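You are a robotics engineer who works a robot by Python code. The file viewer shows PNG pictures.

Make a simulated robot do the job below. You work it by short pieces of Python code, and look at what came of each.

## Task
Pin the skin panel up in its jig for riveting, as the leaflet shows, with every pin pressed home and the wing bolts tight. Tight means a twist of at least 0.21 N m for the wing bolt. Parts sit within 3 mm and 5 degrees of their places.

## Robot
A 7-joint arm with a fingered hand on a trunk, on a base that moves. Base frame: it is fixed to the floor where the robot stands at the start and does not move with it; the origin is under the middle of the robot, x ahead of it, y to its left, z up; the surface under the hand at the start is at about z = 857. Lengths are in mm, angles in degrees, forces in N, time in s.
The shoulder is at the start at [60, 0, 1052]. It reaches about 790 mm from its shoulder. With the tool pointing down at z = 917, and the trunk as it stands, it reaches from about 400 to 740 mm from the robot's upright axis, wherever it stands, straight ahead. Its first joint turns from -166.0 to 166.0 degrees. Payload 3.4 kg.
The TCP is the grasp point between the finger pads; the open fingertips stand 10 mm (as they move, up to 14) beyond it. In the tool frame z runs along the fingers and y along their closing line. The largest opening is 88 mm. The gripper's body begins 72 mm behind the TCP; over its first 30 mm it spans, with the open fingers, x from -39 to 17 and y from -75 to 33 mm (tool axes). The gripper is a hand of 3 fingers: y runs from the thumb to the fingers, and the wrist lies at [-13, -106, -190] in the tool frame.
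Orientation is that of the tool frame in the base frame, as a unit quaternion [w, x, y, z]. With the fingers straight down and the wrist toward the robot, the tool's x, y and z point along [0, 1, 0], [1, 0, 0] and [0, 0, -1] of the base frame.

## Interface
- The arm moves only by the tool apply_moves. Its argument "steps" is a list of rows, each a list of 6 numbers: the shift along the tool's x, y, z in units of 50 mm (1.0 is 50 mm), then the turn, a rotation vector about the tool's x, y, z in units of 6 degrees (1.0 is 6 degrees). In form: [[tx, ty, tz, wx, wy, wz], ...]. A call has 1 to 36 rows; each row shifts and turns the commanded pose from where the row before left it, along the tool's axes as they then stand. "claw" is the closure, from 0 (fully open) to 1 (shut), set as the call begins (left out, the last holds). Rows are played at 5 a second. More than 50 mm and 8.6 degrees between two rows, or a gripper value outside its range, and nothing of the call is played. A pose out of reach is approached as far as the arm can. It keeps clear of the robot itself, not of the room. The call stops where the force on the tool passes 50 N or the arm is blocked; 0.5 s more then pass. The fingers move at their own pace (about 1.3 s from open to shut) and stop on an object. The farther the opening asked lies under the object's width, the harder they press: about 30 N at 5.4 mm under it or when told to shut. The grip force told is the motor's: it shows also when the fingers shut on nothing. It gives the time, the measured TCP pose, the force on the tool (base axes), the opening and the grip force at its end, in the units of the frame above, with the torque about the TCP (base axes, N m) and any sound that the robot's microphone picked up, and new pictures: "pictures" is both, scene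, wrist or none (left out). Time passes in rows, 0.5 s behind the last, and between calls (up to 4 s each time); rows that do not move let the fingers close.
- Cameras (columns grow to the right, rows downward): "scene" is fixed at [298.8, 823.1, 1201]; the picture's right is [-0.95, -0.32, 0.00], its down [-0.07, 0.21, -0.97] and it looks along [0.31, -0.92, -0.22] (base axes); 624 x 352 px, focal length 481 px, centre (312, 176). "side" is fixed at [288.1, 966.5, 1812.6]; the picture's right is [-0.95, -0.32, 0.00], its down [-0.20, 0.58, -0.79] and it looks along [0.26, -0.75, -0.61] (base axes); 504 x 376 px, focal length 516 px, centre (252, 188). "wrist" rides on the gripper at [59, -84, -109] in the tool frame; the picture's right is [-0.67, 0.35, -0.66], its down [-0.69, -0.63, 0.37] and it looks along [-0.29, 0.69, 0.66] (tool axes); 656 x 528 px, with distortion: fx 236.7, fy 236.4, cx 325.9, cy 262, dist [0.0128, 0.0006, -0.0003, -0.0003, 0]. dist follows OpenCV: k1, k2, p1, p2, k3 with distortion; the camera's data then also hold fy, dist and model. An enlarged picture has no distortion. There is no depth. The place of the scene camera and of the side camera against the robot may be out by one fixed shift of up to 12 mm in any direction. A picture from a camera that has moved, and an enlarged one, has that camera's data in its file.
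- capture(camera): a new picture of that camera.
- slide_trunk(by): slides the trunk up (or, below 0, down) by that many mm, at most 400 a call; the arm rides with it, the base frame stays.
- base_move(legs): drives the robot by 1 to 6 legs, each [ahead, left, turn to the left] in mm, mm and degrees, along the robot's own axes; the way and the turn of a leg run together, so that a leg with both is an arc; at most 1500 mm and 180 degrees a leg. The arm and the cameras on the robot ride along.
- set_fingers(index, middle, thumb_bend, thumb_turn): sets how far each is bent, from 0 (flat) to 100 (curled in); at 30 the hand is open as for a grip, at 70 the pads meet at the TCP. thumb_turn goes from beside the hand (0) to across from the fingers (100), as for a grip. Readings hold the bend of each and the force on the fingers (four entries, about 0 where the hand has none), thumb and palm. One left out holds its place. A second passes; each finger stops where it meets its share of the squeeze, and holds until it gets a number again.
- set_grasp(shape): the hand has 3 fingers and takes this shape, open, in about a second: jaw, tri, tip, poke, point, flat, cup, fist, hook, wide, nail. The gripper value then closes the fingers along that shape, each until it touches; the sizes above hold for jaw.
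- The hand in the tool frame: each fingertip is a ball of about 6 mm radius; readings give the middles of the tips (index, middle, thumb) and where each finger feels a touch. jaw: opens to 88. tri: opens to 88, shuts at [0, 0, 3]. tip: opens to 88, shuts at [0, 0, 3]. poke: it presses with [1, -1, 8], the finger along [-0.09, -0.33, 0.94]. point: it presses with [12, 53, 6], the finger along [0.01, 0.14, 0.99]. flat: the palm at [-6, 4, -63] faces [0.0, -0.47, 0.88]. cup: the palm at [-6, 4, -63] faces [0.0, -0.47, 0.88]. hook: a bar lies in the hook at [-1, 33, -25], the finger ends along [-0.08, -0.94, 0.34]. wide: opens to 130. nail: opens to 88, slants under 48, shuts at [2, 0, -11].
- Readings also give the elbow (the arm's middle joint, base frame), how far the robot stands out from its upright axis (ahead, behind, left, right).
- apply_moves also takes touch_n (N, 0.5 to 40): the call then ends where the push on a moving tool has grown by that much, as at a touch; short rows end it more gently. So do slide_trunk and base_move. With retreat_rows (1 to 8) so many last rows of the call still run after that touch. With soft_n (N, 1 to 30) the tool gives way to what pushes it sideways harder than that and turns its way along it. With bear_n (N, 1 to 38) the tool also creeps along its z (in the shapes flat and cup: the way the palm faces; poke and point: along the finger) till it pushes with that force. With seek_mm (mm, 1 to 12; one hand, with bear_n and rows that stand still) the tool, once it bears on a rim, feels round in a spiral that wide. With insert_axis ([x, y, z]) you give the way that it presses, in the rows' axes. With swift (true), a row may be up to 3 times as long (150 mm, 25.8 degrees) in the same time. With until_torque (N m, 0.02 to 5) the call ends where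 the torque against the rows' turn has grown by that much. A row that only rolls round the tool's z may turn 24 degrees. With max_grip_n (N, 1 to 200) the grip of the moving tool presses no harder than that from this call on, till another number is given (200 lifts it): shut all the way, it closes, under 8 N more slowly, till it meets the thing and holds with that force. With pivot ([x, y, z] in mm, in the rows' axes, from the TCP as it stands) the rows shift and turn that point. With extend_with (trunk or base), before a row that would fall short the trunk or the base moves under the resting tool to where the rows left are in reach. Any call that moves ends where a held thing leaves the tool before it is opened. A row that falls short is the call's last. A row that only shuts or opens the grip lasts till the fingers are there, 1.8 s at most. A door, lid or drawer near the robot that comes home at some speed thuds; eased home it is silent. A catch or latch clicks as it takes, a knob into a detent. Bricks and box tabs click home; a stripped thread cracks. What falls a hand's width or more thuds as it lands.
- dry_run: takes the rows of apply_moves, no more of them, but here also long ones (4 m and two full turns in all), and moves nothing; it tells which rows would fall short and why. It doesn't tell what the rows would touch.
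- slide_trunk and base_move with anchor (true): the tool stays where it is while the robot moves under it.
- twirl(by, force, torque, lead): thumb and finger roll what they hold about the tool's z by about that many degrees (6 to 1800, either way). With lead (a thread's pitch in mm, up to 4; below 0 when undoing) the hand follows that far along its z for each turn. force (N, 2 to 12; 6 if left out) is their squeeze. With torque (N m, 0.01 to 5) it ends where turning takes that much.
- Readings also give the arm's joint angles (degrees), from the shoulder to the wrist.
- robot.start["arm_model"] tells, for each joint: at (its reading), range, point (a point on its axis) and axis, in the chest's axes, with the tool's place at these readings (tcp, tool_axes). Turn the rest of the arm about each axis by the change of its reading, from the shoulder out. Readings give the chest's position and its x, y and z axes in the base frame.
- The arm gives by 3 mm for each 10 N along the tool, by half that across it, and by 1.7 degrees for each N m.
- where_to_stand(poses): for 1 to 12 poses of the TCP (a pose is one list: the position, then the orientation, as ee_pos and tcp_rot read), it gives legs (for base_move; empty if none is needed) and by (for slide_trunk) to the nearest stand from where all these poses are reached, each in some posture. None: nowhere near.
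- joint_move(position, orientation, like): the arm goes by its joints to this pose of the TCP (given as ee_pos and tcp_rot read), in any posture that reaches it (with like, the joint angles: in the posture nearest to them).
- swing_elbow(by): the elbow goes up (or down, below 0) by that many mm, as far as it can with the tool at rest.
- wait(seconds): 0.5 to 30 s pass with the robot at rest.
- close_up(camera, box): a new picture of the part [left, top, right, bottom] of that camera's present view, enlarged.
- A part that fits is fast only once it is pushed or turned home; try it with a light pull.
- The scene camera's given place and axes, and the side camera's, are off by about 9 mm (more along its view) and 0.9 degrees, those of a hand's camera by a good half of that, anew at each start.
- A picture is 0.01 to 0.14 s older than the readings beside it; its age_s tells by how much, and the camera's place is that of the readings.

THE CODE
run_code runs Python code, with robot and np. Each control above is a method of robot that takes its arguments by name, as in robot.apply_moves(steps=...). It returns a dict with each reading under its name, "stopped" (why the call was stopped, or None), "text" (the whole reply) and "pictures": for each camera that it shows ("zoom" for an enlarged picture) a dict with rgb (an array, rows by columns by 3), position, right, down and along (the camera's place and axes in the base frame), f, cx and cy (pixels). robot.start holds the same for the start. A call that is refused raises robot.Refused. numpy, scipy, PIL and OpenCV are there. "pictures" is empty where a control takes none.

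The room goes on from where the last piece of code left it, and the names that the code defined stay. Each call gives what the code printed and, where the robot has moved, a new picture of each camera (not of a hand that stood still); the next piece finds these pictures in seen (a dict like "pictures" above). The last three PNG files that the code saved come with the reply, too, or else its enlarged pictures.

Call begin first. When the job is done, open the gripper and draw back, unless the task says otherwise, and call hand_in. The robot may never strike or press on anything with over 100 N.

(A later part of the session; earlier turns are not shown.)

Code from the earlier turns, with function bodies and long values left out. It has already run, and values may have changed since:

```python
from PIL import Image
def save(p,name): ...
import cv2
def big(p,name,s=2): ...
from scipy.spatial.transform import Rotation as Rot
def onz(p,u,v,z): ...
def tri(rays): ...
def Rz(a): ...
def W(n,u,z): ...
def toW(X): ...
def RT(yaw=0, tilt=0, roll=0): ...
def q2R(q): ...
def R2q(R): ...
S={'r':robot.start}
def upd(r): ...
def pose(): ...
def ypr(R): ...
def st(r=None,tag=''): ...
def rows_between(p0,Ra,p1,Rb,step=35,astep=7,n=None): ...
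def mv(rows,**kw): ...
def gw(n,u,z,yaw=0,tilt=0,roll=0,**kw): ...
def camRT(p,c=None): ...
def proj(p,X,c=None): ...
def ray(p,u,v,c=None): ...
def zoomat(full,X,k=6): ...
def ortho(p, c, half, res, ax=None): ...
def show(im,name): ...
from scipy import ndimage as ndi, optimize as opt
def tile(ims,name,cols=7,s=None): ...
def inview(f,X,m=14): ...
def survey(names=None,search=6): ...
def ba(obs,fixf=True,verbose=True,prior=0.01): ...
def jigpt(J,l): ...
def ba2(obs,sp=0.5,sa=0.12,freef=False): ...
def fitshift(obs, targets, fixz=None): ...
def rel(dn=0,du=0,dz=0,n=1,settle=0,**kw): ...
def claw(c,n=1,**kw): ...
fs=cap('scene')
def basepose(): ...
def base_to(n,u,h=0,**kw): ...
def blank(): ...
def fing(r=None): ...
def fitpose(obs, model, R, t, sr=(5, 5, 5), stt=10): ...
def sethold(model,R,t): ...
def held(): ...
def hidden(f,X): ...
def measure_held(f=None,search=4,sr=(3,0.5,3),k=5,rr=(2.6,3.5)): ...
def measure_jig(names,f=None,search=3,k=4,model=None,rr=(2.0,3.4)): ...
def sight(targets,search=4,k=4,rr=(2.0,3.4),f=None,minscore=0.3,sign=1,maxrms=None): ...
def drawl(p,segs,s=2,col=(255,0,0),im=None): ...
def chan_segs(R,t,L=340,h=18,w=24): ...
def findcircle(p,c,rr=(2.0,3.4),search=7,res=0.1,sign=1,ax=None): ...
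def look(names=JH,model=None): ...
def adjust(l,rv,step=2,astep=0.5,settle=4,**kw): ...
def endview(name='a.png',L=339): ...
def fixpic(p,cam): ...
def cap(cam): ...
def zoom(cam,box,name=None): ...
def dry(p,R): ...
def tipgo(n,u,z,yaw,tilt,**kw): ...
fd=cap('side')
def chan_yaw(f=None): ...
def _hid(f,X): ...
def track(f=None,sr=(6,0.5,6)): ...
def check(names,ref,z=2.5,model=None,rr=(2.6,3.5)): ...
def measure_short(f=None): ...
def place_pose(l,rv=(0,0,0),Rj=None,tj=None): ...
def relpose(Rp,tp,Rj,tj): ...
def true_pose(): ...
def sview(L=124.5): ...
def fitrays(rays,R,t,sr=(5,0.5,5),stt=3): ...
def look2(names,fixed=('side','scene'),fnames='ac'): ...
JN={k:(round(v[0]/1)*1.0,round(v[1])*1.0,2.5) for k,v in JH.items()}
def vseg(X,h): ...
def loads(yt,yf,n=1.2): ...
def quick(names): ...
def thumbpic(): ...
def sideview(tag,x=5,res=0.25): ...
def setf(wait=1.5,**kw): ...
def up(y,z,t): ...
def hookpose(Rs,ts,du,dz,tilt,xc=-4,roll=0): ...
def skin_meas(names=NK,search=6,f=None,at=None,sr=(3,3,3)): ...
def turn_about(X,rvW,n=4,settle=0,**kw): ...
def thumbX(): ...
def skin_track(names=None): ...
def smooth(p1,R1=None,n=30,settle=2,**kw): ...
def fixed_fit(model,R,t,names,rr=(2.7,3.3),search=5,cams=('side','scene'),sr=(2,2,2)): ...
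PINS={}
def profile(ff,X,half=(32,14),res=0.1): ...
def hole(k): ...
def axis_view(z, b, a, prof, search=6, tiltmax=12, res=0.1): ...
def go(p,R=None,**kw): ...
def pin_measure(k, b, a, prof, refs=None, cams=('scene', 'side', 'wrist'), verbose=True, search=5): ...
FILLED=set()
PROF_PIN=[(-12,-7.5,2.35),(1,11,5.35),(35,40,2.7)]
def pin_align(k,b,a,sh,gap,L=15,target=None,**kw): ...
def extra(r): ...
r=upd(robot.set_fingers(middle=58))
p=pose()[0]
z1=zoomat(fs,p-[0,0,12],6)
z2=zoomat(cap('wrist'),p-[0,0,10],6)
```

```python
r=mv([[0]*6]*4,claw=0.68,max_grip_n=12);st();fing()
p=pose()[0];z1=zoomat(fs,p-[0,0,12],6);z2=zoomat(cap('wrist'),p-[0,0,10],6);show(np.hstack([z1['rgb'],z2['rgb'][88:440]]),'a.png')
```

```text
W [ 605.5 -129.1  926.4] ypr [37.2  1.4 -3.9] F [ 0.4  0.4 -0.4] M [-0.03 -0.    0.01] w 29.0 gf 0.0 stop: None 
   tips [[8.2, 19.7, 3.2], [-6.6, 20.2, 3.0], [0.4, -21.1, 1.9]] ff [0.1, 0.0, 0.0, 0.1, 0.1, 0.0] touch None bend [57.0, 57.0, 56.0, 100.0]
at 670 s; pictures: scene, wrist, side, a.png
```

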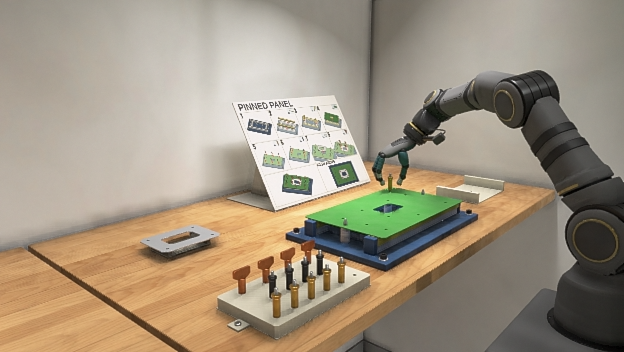

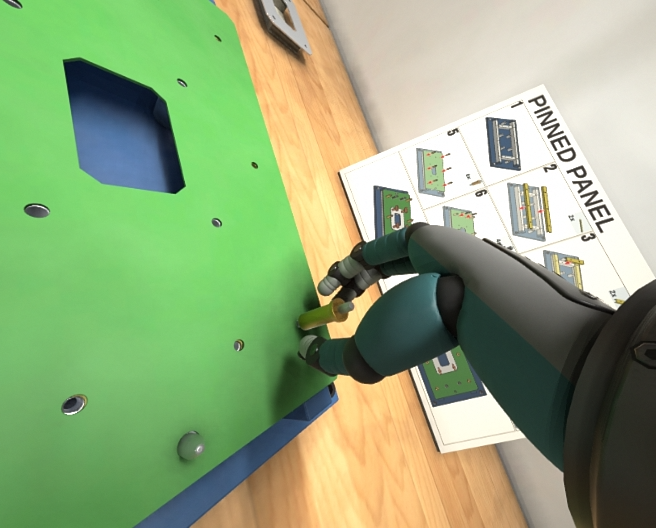

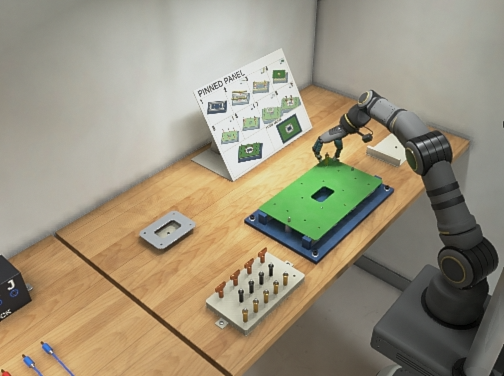

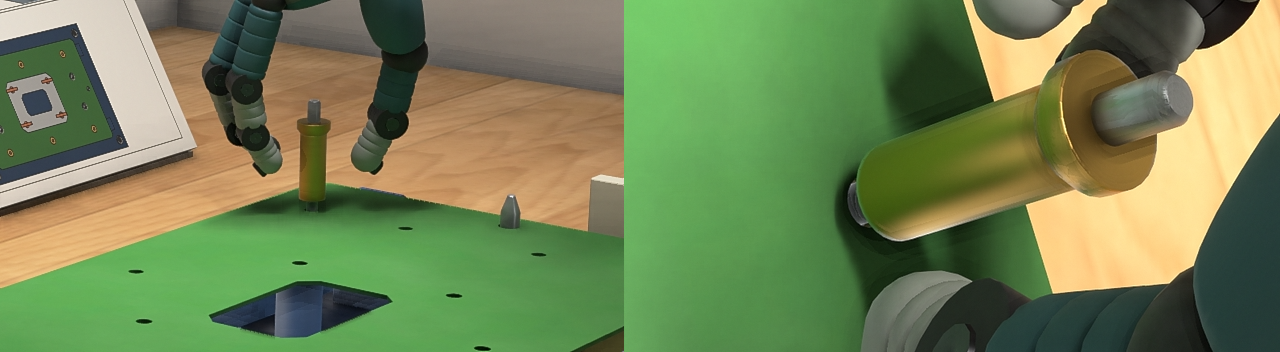

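```python
FILLED.add('B3')
rel(dz=60,n=5)
r=upd(robot.set_grasp(shape='poke'));mv([[0]*6]*3,max_grip_n=200);upd(robot.wait(seconds=1));fing()
def locshift(k):
    f=cap('wrist');cands=sorted([n for n in JN if n not in FILLED],key=lambda n:np.linalg.norm(hole(n)-hole(k)))
    T={n:hole(n) for n in cands if inview(f,hole(n),25) and not _hid(f,hole(n))};T=dict(list(T.items())[:4])
    o=sight(T,f=f,rr=(2.8,3.15),search=3.5,k=3,minscore=0.4)
    return fitshift(o,T,fixz=None if len(o)>=3 else 0)[0] if len(o) else np.zeros(3)
tipc=np.array(S['r']['fingertips'][0]);Rp_=RT(37,12)
go(hole('B3')+[0,0,44.5+6+8]-Rp_@tipc,Rp_,step=8,astep=3,settle=2);st();fing()
p,Rt=pose();c=p+Rt@tipc
z1=zoomat(fs,c,6);z2=zoomat(cap('wrist'),c,4);z3=zoomat(fd,c,6);show(np.hstack([z1['rgb'][:,150:470],z3['rgb'][12:364,90:410],z2['rgb'][88:440]]),'a.png')
```

```text
tips [[1.6, -0.8, 1.9], [-6.7, -2.8, -38.6], [4.8, -3.5, -33.7]] ff [0.0, 0.0, 0.1, 0.1, 0.0, 0.0] touch None bend [71.0, 93.0, 100.0, 100.0]
 W [ 607.1 -132.   963. ] ypr [36.9 12.  -0.3] F [0.1 0.8 0.4] M [ 0.01 -0.03  0.03] w 0.1 gf 0.1 stop: None 
   tips [[1.6, -0.8, 1.9], [-6.4, -3.6, -39.5], [4.8, -3.5, -33.7]] ff [0.0, 0.0, 0.1, 0.0, 0.0, 0.1] touch None bend [71.0, 93.0, 100.0, 100.0]
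at 676 s; pictures: scene, wrist, side, a.png
```

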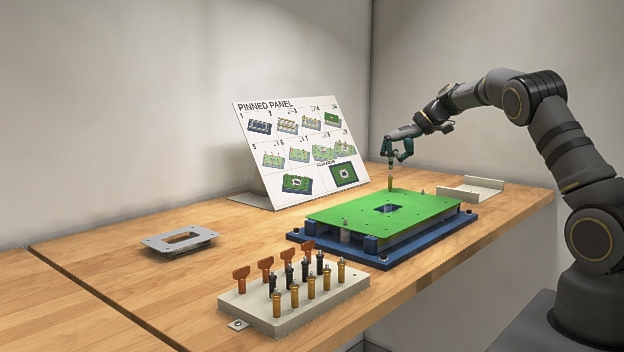

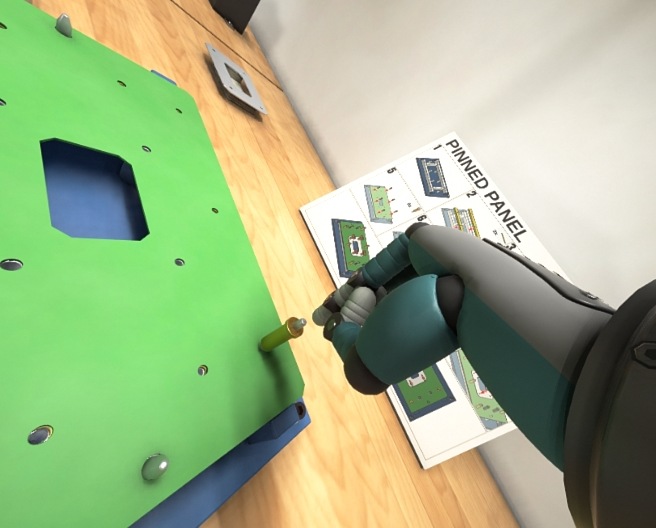

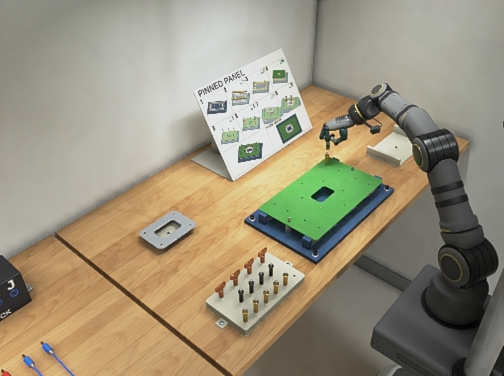

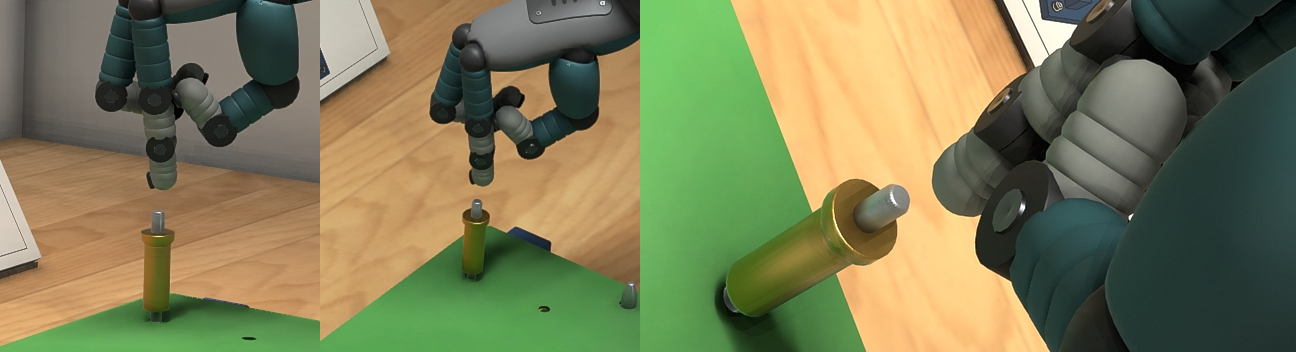

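```python
def ball_ray(ff,c,rr=(5.2,6.6),search=4):
    z=zoomat(ff,c,6);o,_,_=camRT(z);v=c-o;v/=np.linalg.norm(v);left=np.cross([0,0,1.],v);left/=np.linalg.norm(left);upv=np.cross(v,left)
    res=0.1;half=search+9;im,X=ortho(z,c,half,res,(upv,left))
    g=ndi.gaussian_filter(im.astype(np.float32),(1.3,1.3,0));gy=np.gradient(g,axis=0);gx=np.gradient(g,axis=1)
    an=np.radians(np.linspace(15,165,40));best=(-1,)
    h=half/res;d=np.arange(-search,search,0.1)/res;I0,J0=np.meshgrid(h+d,h+d,indexing='ij')
    for r in np.arange(rr[0],rr[1],0.2):
        sc=0
        for t in an:
            I=np.clip(np.round(I0+np.sin(t)*r/res).astype(int),0,im.shape[0]-1);J_=np.clip(np.round(J0+np.cos(t)*r/res).astype(int),0,im.shape[1]-1)
            m=np.linalg.norm(gy[I,J_]*np.sin(t)+gx[I,J_]*np.cos(t),axis=2);sc=sc+m/(m+4)
        i,j=np.unravel_index(sc.argmax(),sc.shape)
        if sc[i,j]>best[0]: best=(sc[i,j],I0[i,j],J0[i,j],r)
    _,ci,cj,r=best;Xc=X[0,0]-ci*res*upv-cj*res*left
    vis=im.copy();cv2.circle(vis,(int(cj),int(ci)),int(r/res),(255,0,0),1)
    return o,(Xc-o)/np.linalg.norm(Xc-o),r,vis
sh=locshift('B3');p,Rt=pose();c=p+Rt@tipc;rays=[];ims=[]
for ff,off in ((fs,0),(fd,0),(cap('wrist'),sh)):
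    o,d,r_,vis=ball_ray(ff,c-sh+off);rays.append((o-off,d));ims.append(vis);print(r_)
Xb,e=tri(rays);print('ball-hole',toW(Xb-hole('B3')),np.round(e,2),'in tool',Rt.T@(Xb+sh-p),'sh',toW(sh))
b,a,sh=pin_measure('B3',hole('B3')+[0,0,3],np.array([0,0,1.]),[(1,25,5.35),(35,40,2.7)])
print('plunger top-hole',toW(b+41.5*a-hole('B3')))
show(np.hstack(ims),'a.png');show(S['pinvis'],'b.png')
```

```text
5.2
5.4
5.6000000000000005
ball-hole [-0.42 -1.03 61.15] [0.29 0.15 0.35] in tool [ 1.77 -1.08  2.06] sh [-0.65 -0.34 -1.6 ]
pin tip-hole [ -0.1   -0.3  -11.99] tilt n,u [-0.14  1.83] scores [np.float64(0.81), np.float64(0.73), np.float64(0.83)] res 0.5 refs 4 sh [-0.65 -0.34 -1.61]
plunger top-hole [-0.24  1.5  44.48]
at 676 s; pictures: a.png, b.png
```

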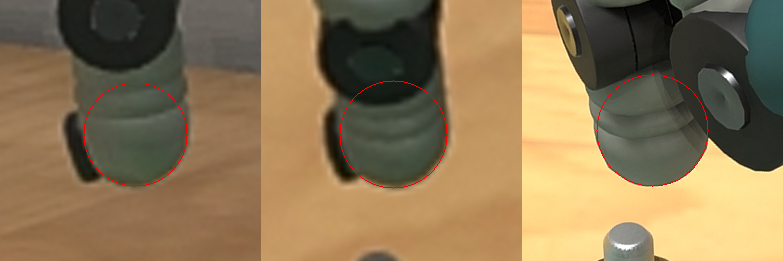

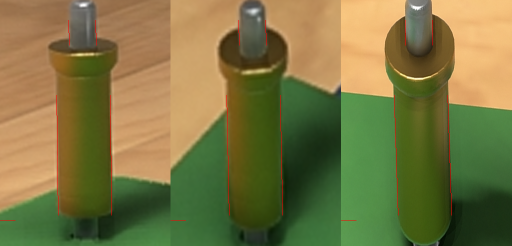

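```python
TIPC=np.array([1.7,-1.0,2.0]);Rp_=RT(37,16)
go(hole('B3')+W(-0.2,0.9,44.5+5.5+3)+sh-Rp_@TIPC,Rp_,step=3,astep=1.5,settle=2)
sh=locshift('B3');p,Rt=pose();e=toW(p-sh+Rt@TIPC-hole('B3'));print('ball-hole',e)
rel(-0.2-e[0],0.9-e[1],-2,n=2)
for i in range(14):
    r=rel(dz=-1.5,n=2,settle=2);print(round(r['ee_pos'][2],1),toW(r['mean force']).round(1),r['fingertips'][0],r.get('touch'),extra(r))
    if r['mean force'][2]>26 or r['stopped'] or extra(r) or np.hypot(*r['mean force'][:2])>6: break
p=pose()[0];z1=zoomat(fs,p-[0,0,22],6);z2=zoomat(cap('wrist'),p-[0,0,25],4);show(np.hstack([z1['rgb'],z2['rgb'][88:440]]),'a.png')
```

```text
ball-hole [-0.03  1.33 52.9 ]
953.4 [ 0.1 -0.4  2.8] [2.2, 0.8, 2.5] [[1.6, 0.5, 6.9], None, None] {}
952.5 [0.2 0.1 5.5] [1.9, 0.2, 1.8] [[2.8, -0.9, 5.9], None, None] {}
952.1 [ 0.2 -0.2  8.4] [1.9, 0.2, 1.8] [[2.1, -1.0, 5.7], None, None] {}
951.8 [ 0.  -0.5 10.2] [1.6, 0.8, 2.8] [[1.7, -0.4, 6.2], None, None] {}
951.3 [-0.2 -0.  12.2] [2.0, -0.9, 3.8] [[2.3, -0.3, 6.0], None, None] {}
951.1 [-0.   0.3 12.5] [2.0, -0.9, 3.8] [[1.9, -0.2, 5.1], None, None] {}
947.0 [ 0.2 -0.3 10. ] [2.0, -0.9, 3.8] [[2.8, -1.3, 5.7], None, None] {'heard': 'snap'}
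at 686 s; pictures: scene, wrist, side, a.png
```

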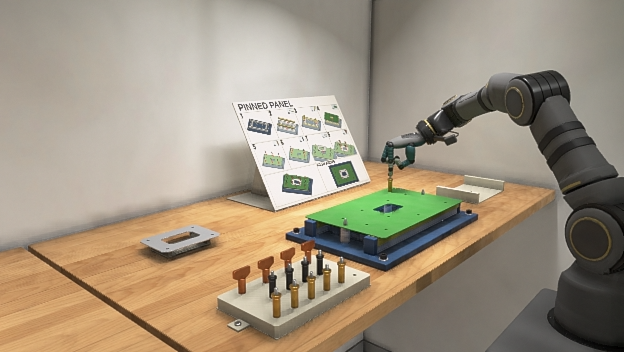

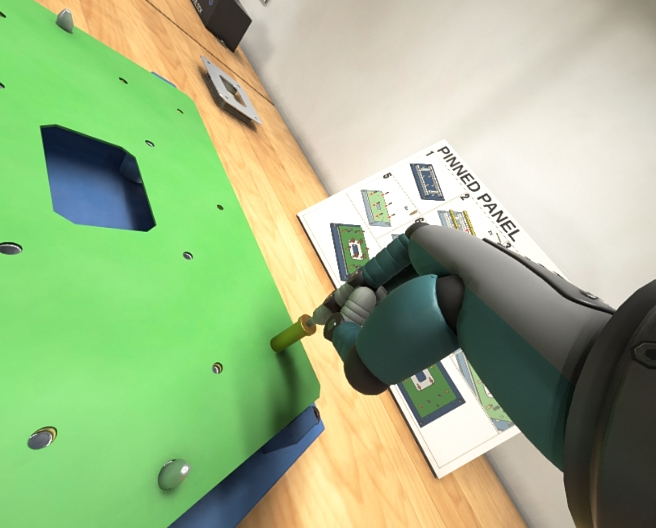

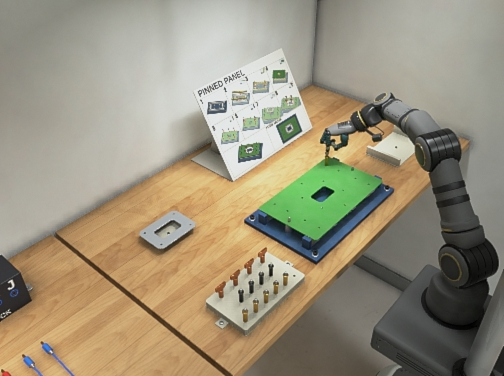

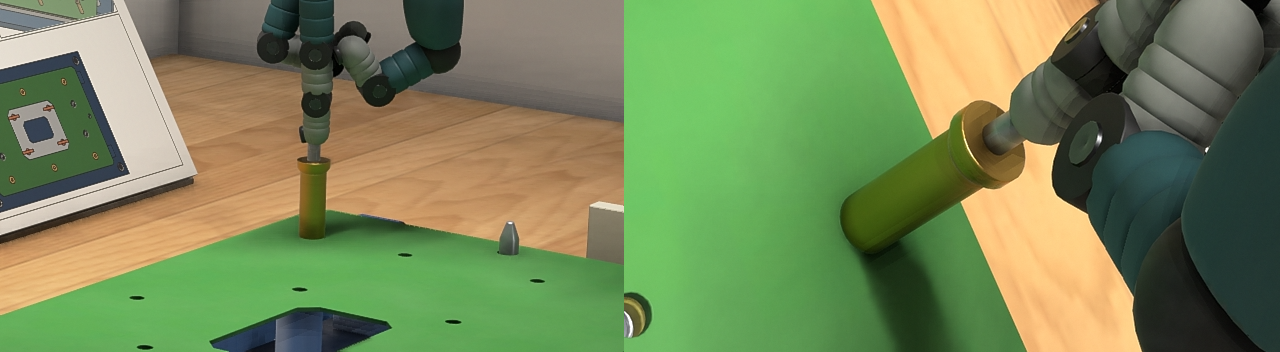

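```python
import inspect
print(PROF_PIN)
st()
```

```text
[(-12, -7.5, 2.35), (1, 11, 5.35), (35, 40, 2.7)]
 W [ 606.6 -130.9  947. ] ypr [37.1 16.4  0.3] F [-0.1 -0.1  9.2] M [0.04 0.02 0.  ] w 0.1 gf 0.0 stop: None
at 686 s; pictures: none, as the robot has not moved
```

```python
r=rel(dz=60,n=4,settle=1);st()
upd(robot.set_grasp(shape='tri'));claw(0.7,3);st();fing()
z1=zoomat(fs,hole('B3')+[0,0,20],6);z2=zoomat(fd,hole('B3')+[0,0,20],6);f=cap('wrist');z3=zoomat(f,hole('B3')+[0,0,20],4)
ims=[]
for z in (z1,z2,z3):
    o,_,_=camRT(z);b=hole('B3');v=b-o;v/=np.linalg.norm(v);left=np.cross([0,0,1.],v);left/=np.linalg.norm(left)
    im,X=ortho(z,b+[0,0,20],(32,16),0.1,(np.array([0,0,1.]),left));
    for h in (0,33,41.5): cv2.line(im,(0,int((52-h)/0.1)),(40,int((52-h)/0.1)),(255,0,0),1)
    ims.append(im)
Image.fromarray(np.hstack(ims)).save('a.png')
```

```text
W [ 606.7 -130.2 1002.1] ypr [37.  16.3  0.3] F [-0.1 -0.  -1. ] M [ 0.    0.02 -0.01] w 0.1 gf 0.1 stop: None 
 W [ 606.7 -130.2 1001.9] ypr [37.  16.3  0.3] F [-0.4 -0.2  0.9] M [0.01 0.03 0.01] w 24.9 gf 0.2 stop: None 
   tips [[8.2, 18.2, 4.3], [-6.5, 18.8, 2.5], [-0.7, -20.4, 1.7]] ff [0.0, 0.0, 0.0, 0.1, 0.0, 0.1] touch None bend [58.0, 58.0, 58.0, 100.0]
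at 690 s; pictures: scene, wrist, side, a.png
```

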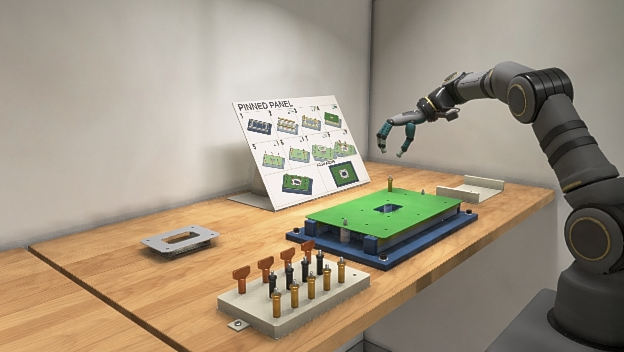

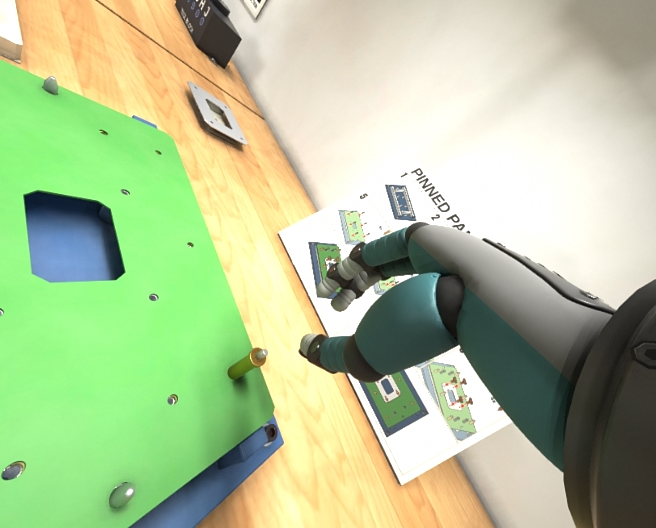

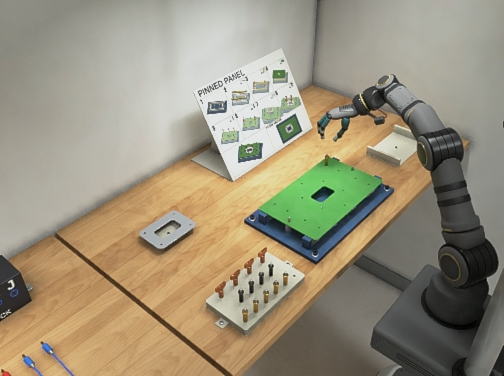

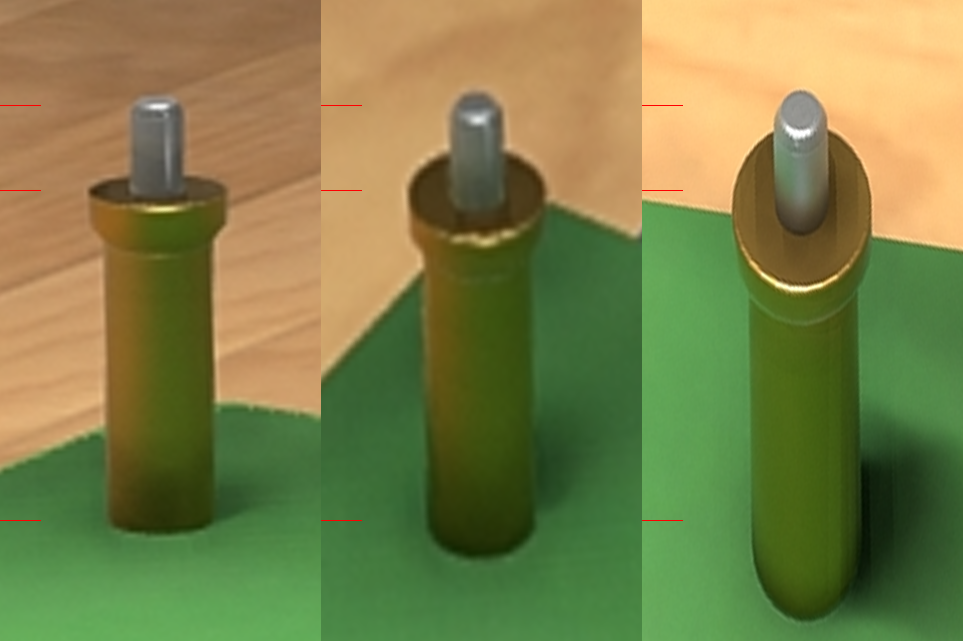

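```python
def pin_pick(nm,yaw=37):
    P=PINS[nm];Rt=RT(yaw)
    p,R=pose()
    if p[2]<985: rel(dz=990-p[2],n=3)
    smooth(np.array([P[0],P[1],990.]),Rt,n=16)
    go(np.array([P[0],P[1],935.]),Rt,step=15,settle=2,claw=0.7);st()
    r=go(np.array([P[0],P[1],896.]),Rt,step=6,settle=2,touch_n=4);st()
    if r['stopped']: raise RuntimeError('stopped on descent')
    r=claw(1,5,max_grip_n=10);st();fing()
    w=r['grip_width']
    if not 7<w<14: raise RuntimeError('bad width')
    r=rel(dz=24,n=6,touch_n=8);st()
    if r['stopped']: raise RuntimeError('stopped on lift')
    r=rel(dz=70,n=5);st();fing()
    if r['stopped']: raise RuntimeError('stopped on lift')
def pin_carry(k,yaw=37):
    Rt=RT(yaw);h=hole(k)
    r=smooth(np.array([h[0],h[1],990.]),Rt,n=18)
    if r['stopped']: raise RuntimeError('stopped')
    r=go(h+[0,0,47],Rt,step=10,settle=2);st();fing()
    p,R=pose()
    return pin_measure(k,p+R@[0,0,24],[0,0,1],PROF_PIN)
pin_pick('g1')
b,a,sh=pin_carry('B2');show(S['pinvis'],'a.png')
```

```text
Traceback (most recent call last):
  File "code115", line 23, in <module>
    pin_pick('g1')
    ~~~~~~~~^^^^^^
  File "code115", line 5, in pin_pick
    smooth(np.array([P[0],P[1],990.]),Rt,n=16)
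    ~~~~~~^^^^^^^^^^^^^^^^^^^^^^^^^^^^^^^^^^^^
  File "code89", line 9, in smooth
    r=mv(rows+[[0]*6]*settle,**kw)
  File "code11", line 5, in mv
    r=upd(robot.apply_moves(steps=rows[i:i+36],**kw))
          ~~~~~~~~~~~~~~~~~^^^^^^^^^^^^^^^^^^^^^^^^^
Refused: row 7 steps farther than a row can; nothing moved
at 690 s; pictures: scene, wrist, side
```

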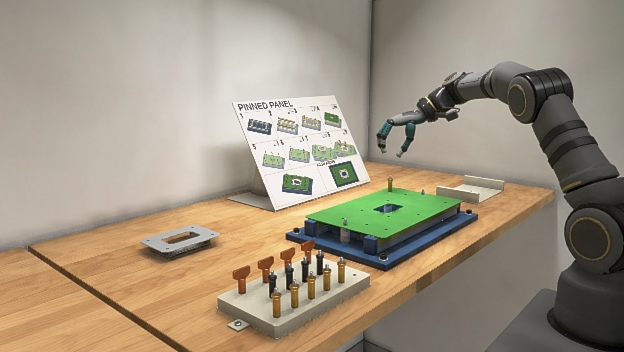

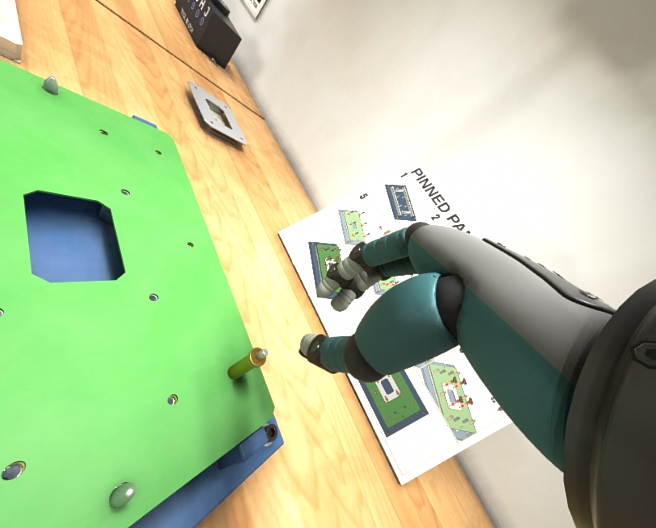

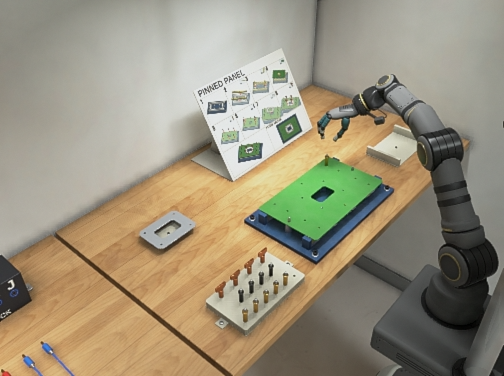

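```python
def travel(p1,R1,vmax=34,**kw):
    p,R=pose();d=np.linalg.norm(p1-p);a=np.degrees(Rot.from_matrix(R.T@R1).magnitude())
    n=int(min(34,max(4,np.ceil(2*d/vmax),np.ceil(2*a/6))))
    r=smooth(p1,R1,n=n,**kw)
    if r['stopped']: raise RuntimeError('stopped: '+str(r['stopped']))
    e=np.linalg.norm(pose()[0]-p1)
    if e>8: raise RuntimeError('fell short %.1f'%e)
    return r
def pin_pick(nm,yaw=37):
    P=PINS[nm];Rt=RT(yaw)
    p,R=pose()
    if p[2]<985: rel(dz=990-p[2],n=3)
    if abs(ypr(R)[1])>5: go(pose()[0],Rt,astep=4,settle=0)
    travel(np.array([P[0],P[1],990.]),Rt)
    go(np.array([P[0],P[1],935.]),Rt,step=15,settle=2,claw=0.7);st()
    r=go(np.array([P[0],P[1],896.]),Rt,step=6,settle=2,touch_n=4);st()
    if r['stopped']: raise RuntimeError('stopped on descent')
    r=claw(1,5,max_grip_n=10);st();fing()
    w=r['grip_width']
    if not 7<w<14: raise RuntimeError('bad width')
    r=rel(dz=24,n=6,touch_n=8);st()
    if r['stopped']: raise RuntimeError('stopped on lift')
    r=rel(dz=70,n=5);st();fing()
    if r['stopped']: raise RuntimeError('stopped on lift')
def pin_carry(k,yaw=37):
    Rt=RT(yaw);h=hole(k)
    travel(np.array([h[0],h[1],995.]),Rt)
    r=go(h+[0,0,47],Rt,step=10,settle=2);st();fing()
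    p,R=pose()
    return pin_measure(k,p+R@[0,0,24],[0,0,1],PROF_PIN)
pin_pick('g1')
b,a,sh=pin_carry('B2');show(S['pinvis'],'a.png')
```

```text
W [417.9 314.2 934.5] ypr [37.2 -0.   0. ] F [-0.3  1.1 -0.2] M [-0.01 -0.03 -0.02] w 24.9 gf 0.1 stop: None 
 W [416.3 313.7 895.7] ypr [37.2 -0.   0. ] F [0.4 0.8 0.9] M [ 0.03 -0.01  0.02] w 24.9 gf 0.0 stop: None 
 W [414.7 313.5 896.8] ypr [37.2  0.2 -0. ] F [-0.1  0.4  0.7] M [-0.01 -0.04 -0.01] w 0.7 gf 7.2 stop: None 
   tips [[7.4, -0.1, 3.1], [-8.2, 6.8, 5.0], [-0.5, -9.7, 2.2]] ff [3.0, 5.0, 0.1, 0.0, 6.2, 0.1] touch [[1.9, 0.2, -2.2], [-6.1, 4.1, 4.1], [-2.5, -6.2, 1.0]] bend [70.0, 69.0, 67.0, 100.0]
Traceback (most recent call last):
  File "code116", line 31, in <module>
    pin_pick('g1')
    ~~~~~~~~^^^^^^
  File "code116", line 20, in pin_pick
    if not 7<w<14: raise RuntimeError('bad width')
                   ^^^^^^^^^^^^^^^^^^^^^^^^^^^^^^^
RuntimeError: bad width
at 704 s; pictures: scene, wrist, side
```

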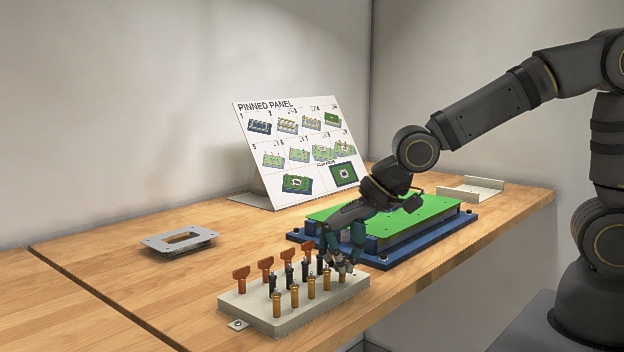

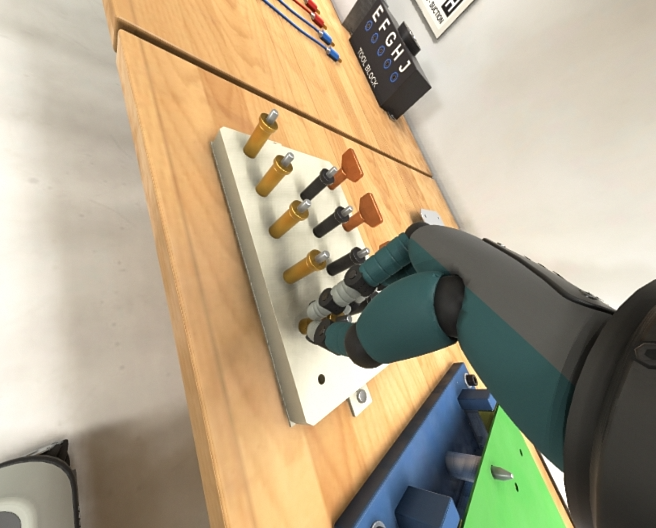

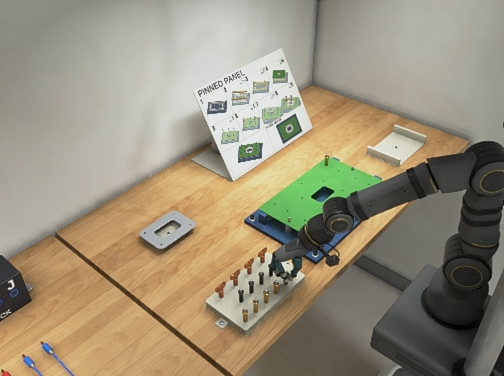

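```python
def pin_xy(r=None):
    r=r or S['r'];T=np.array([t for t in r['touch'] if t is not None and len(t)==3]);
    f=opt.least_squares(lambda c:np.hypot(T[:,0]-c[0],T[:,1]-c[1])-5.35,[0,0]);return f.x,np.abs(f.fun).max()
print(pin_xy())
p,R=pose();c,_=pin_xy();Pm=p+R@[c[0],c[1],0];print(toW(Pm),toW(PINS['g1']))
claw(0.7,4);st();fing()
f=cap('wrist')
for nm in ['g1','g2','g3']:
    P=PINS[nm];z=zoomat(f,P-[0,0,15],5);d=axis_view(z,P-[0,0,33],np.array([0,0,1.]),[(1,11,5.35),(35,40,2.7)] if nm=='g1' else [(1,25,5.35),(35,40,2.7)],tiltmax=3);print(nm,d['c'],d['m'],d['score']);S[nm]=d['vis']
show(np.hstack([S[n] for n in ['g1','g2','g3']]),'a.png')
```

```text
(array([-3.43, -0.75]), np.float64(0.18789546422103154))
[416.21 310.28 896.8 ] [416.  313.3 905.5]
 W [414.7 313.6 896.7] ypr [37.2  0.2 -0. ] F [ 0.5  0.3 -0.3] M [-0.02 -0.01  0.01] w 24.6 gf 0.0 stop: None 
   tips [[6.9, 19.1, 3.3], [-6.9, 18.8, 3.7], [-0.2, -20.0, 3.3]] ff [0.1, 0.0, 0.0, 0.1, 0.1, 0.0] touch None bend [58.0, 58.0, 58.0, 100.0]
g1 -1.4000000000000161 -0.0054906726815962675 0.7693087503314016
g2 -1.0600000000000176 0.0014906726815962306 0.8086336843669414
g3 -0.9000000000000182 -0.0024906726815962705 0.8435415794452031
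at 706 s; pictures: scene, wrist, side, a.png
```

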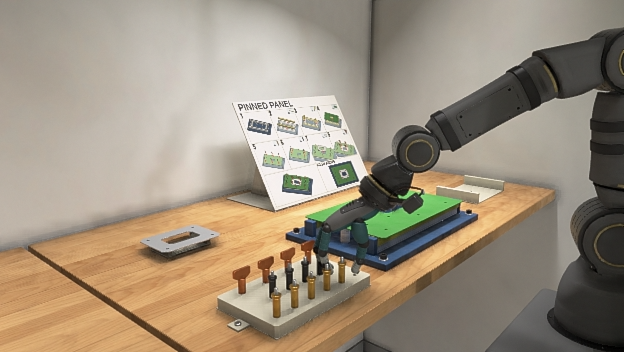

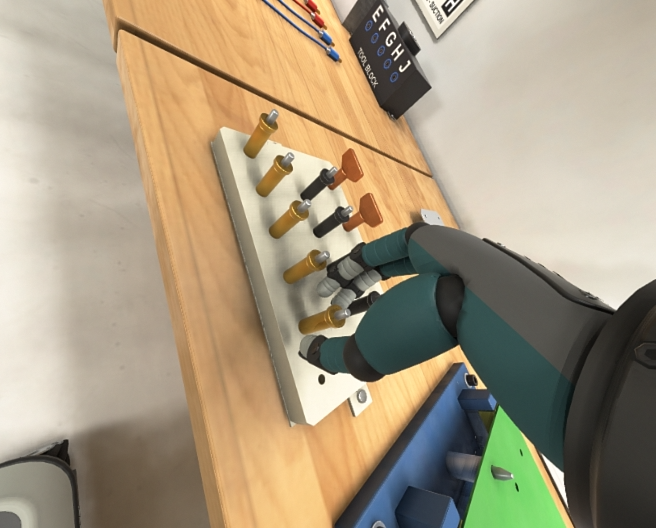

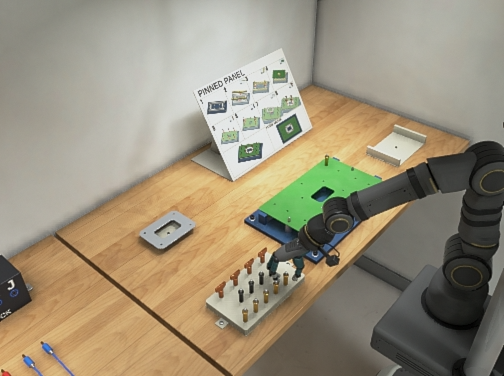

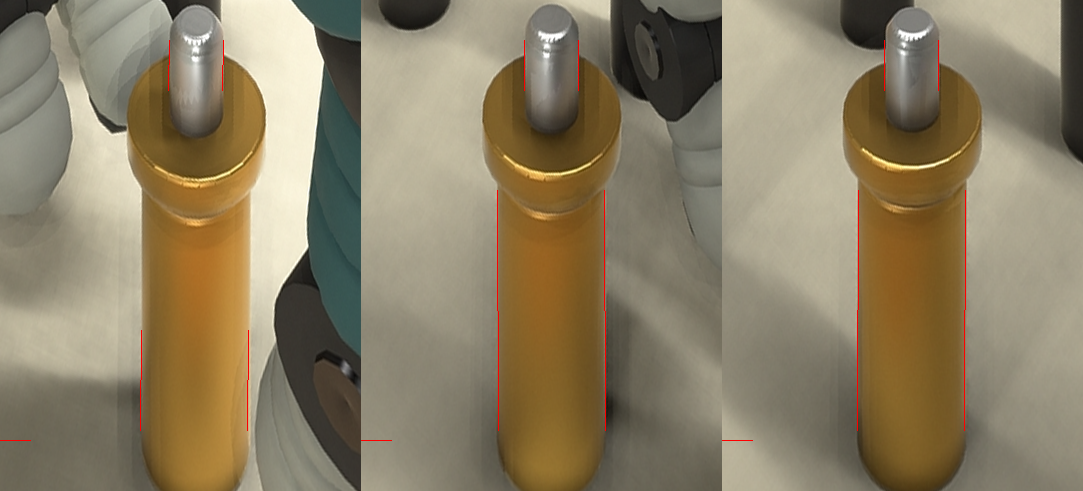

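```python
def tshift(dx,dy,dz=0,settle=2,**kw): return mv([[dx/50,dy/50,dz/50,0,0,0]]+[[0]*6]*settle,**kw)
tshift(-2.4,-0.6);st()
r=claw(1,5,max_grip_n=10);st();fing();print(pin_xy())
```

```text
W [415.1 311.8 895.8] ypr [37.2  0.2 -0. ] F [ 0.1 -0.3  0.2] M [-0.02  0.01  0.02] w 24.6 gf 0.1 stop: None 
 W [415.1 311.8 895.7] ypr [37.2  0.2 -0. ] F [-0.9  0.4  0.2] M [ 0.   -0.01 -0.02] w 2.2 gf 9.4 stop: None 
   tips [[7.7, 5.0, 2.6], [-7.3, 7.6, 3.1], [0.0, -8.3, 2.5]] ff [4.0, 5.0, 0.0, 0.0, 8.5, 0.1] touch [[5.5, 2.9, 3.1], [-4.1, 4.7, 4.1], [-0.4, -4.0, 1.4]] bend [70.0, 69.0, 68.0, 100.0]
(array([0.26, 1.41]), np.float64(0.110420392789357))
at 709 s; pictures: scene, wrist, side
```

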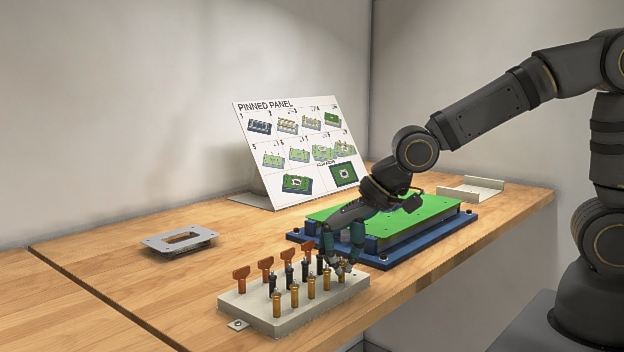

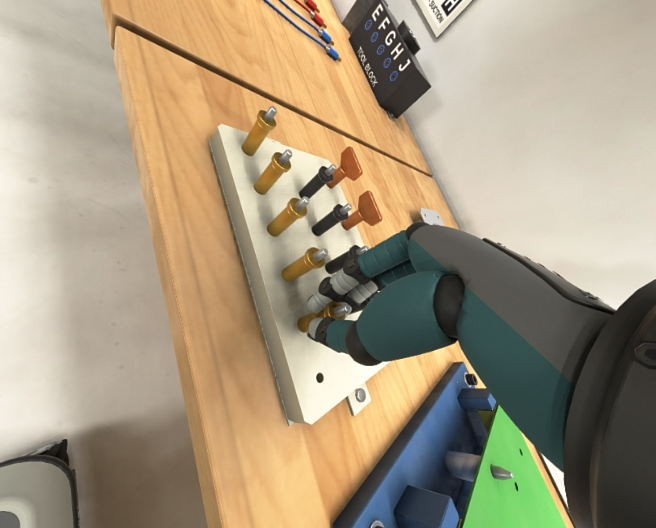

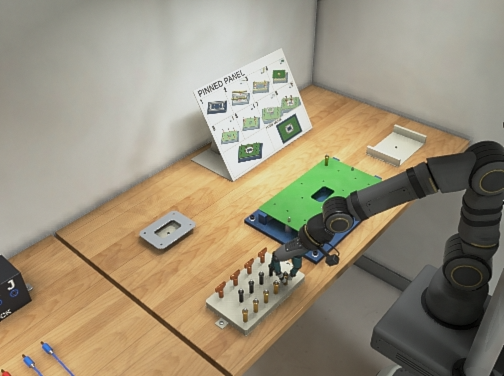

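```python
def pin_lift():
    r=rel(dz=24,n=6,touch_n=8);st()
    if r['stopped']: raise RuntimeError('stopped on lift')
    r=rel(dz=70,n=5);st();fing()
    if r['stopped']: raise RuntimeError('stopped on lift')
pin_lift()
b,a,sh=pin_carry('B2');show(S['pinvis'],'a.png')
```

```text
W [416.1 310.9 920.1] ypr [37.2  0.2 -0. ] F [ 0.4 -0.1 -0.1] M [-0.01 -0.01  0.  ] w 2.3 gf 10.1 stop: None 
 W [416.3 310.2 989.8] ypr [37.2 -0.   0. ] F [-0.2  0.2 -0.1] M [ 0.01  0.01 -0.01] w 2.3 gf 9.8 stop: None 
   tips [[7.7, 5.0, 2.6], [-7.3, 7.6, 3.1], [0.0, -8.3, 2.5]] ff [4.5, 5.2, 0.0, 0.1, 8.4, 0.1] touch [[4.4, 3.1, 3.0], [-4.7, 4.9, 4.1], [0.3, -4.6, 2.3]] bend [70.0, 70.0, 68.0, 100.0]
 W [606.3  -4.7 948.7] ypr [37.1  0.1  0.5] F [-0.5  0.5 -0.9] M [-0.    0.01  0.  ] w 3.5 gf 10.3 stop: None 
   tips [[6.8, 4.5, 2.6], [-7.3, 7.6, 3.1], [-1.5, -8.0, 2.5]] ff [8.1, 8.6, 0.1, 0.0, 8.5, 0.0] touch [[3.7, 4.4, 3.3], [-5.7, 4.9, 4.4], [-0.3, -3.6, 2.8]] bend [70.0, 69.0, 67.0, 100.0]
Traceback (most recent call last):
  File "code119", line 7, in <module>
    b,a,sh=pin_carry('B2');show(S['pinvis'],'a.png')
           ~~~~~~~~~^^^^^^
  File "code116", line 30, in pin_carry
    return pin_measure(k,p+R@[0,0,24],[0,0,1],PROF_PIN)
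  File "code102", line 21, in pin_measure
    z=zoomat(ff,b+off+a*10,6);d=axis_view(z,b+off,a,prof,search=search);d['o']=d['o']-off;d['cam']=cam;pl.append(d);ims.append(d['vis'])
                ~~~~~^~~~~
ValueError: operands could not be broadcast together with shapes (3,) (30,)
at 718 s; pictures: scene, wrist, side, 1593_zoom.png, 1594_zoom.png, 1595_zoom.png
```

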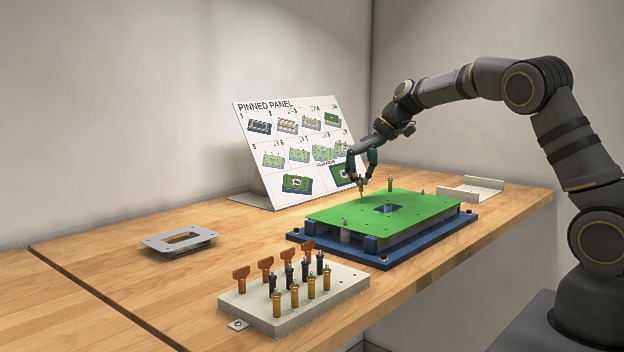

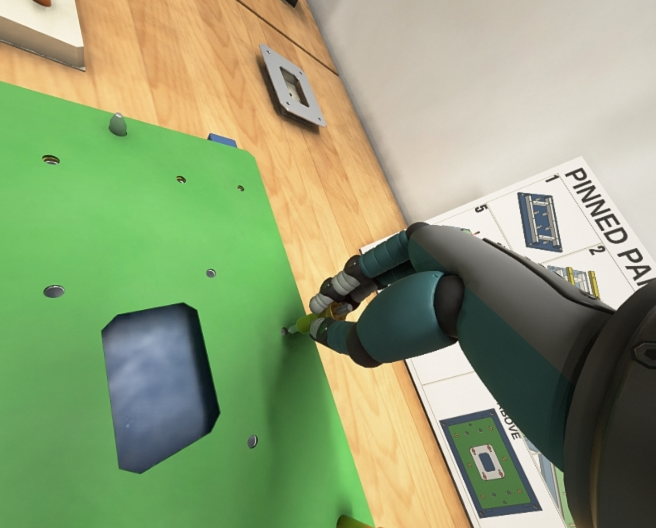

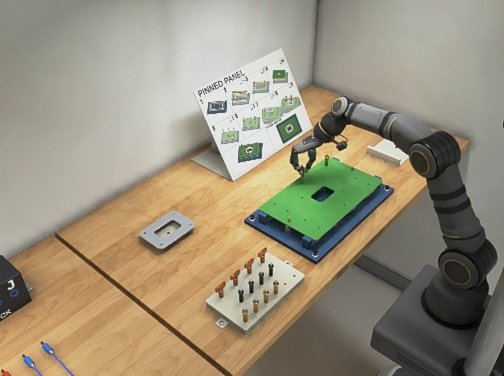

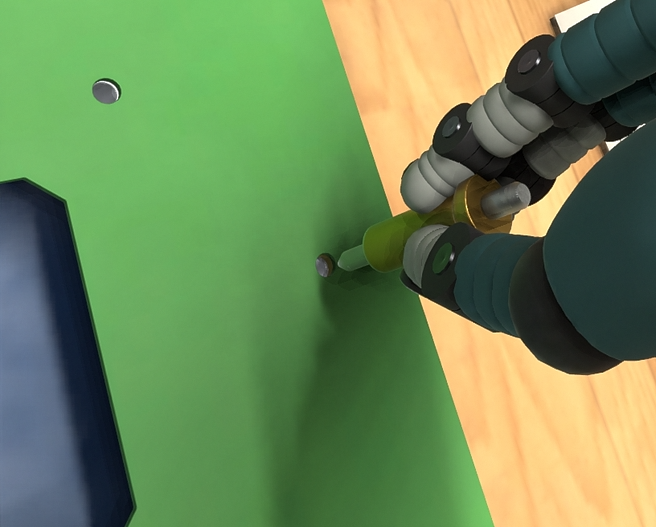

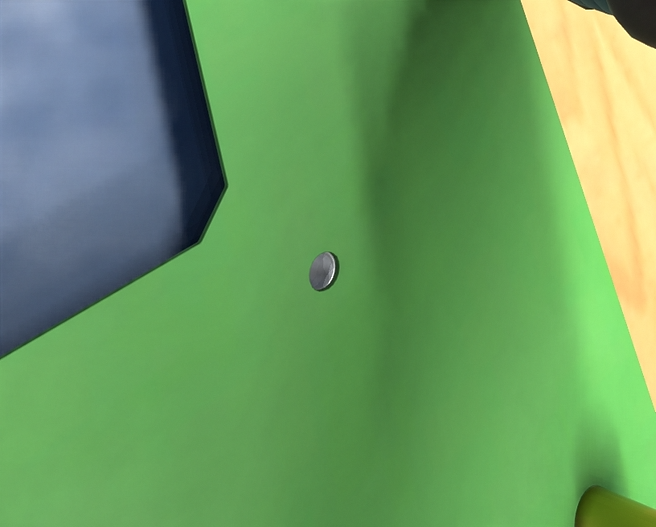

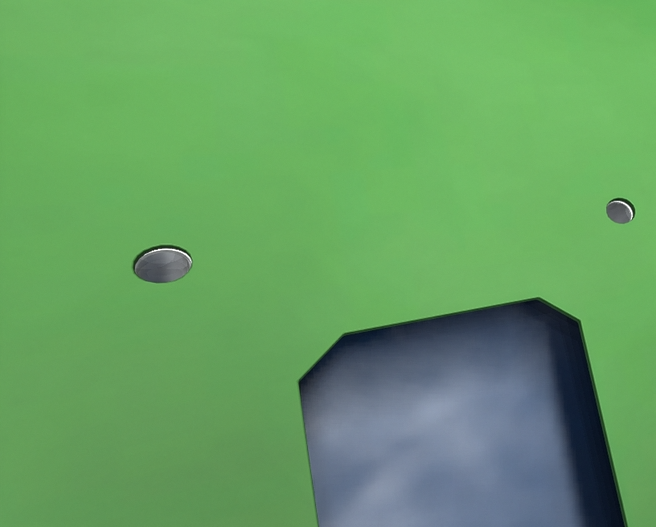

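```python
UP=np.array([0,0,1.])
def pin_carry(k,yaw=37):
    Rt=RT(yaw);h=hole(k)
    travel(np.array([h[0],h[1],995.]),Rt,vmax=28)
    r=go(h+[0,0,47],Rt,step=10,settle=2);st();fing()
    p,R=pose()
    return pin_measure(k,p+R@[0,0,24],UP,PROF_PIN)
p,R=pose();b,a,sh=pin_measure('B2',p+R@[0,0,24],UP,PROF_PIN);v0=S['pinvis']
b,a=pin_align('B2',b,a,sh,3);st();fing()
b,a,sh=pin_measure('B2',b,a,PROF_PIN);show(np.vstack([v0,S['pinvis']]),'a.png')
```

```text
pin tip-hole [-1.76 -1.04  8.56] tilt n,u [5.21 1.67] scores [np.float64(0.86), np.float64(0.56), np.float64(0.63)] res 0.5 refs 3 sh [-0.47  0.11 -0.45]
 W [605.5  -5.  942.4] ypr [37.2  5.2 -1.3] F [0.2 1.7 0.1] M [-0.05 -0.02  0.05] w 3.5 gf 10.2 stop: None 
   tips [[6.8, 4.5, 2.6], [-7.3, 7.6, 3.1], [-1.5, -8.0, 2.5]] ff [8.1, 8.5, 0.1, 0.0, 8.6, 0.0] touch [[3.1, 4.1, 3.7], [-5.6, 4.2, 3.5], [0.2, -4.8, 2.1]] bend [70.0, 69.0, 67.0, 100.0]
pin tip-hole [-0.03 -0.21  3.  ] tilt n,u [ 0.76 -0.51] scores [np.float64(0.83), np.float64(0.53), np.float64(0.67)] res 0.3 refs 3 sh [-0.13  0.08 -1.57]
at 720 s; pictures: scene, wrist, side, a.png
```

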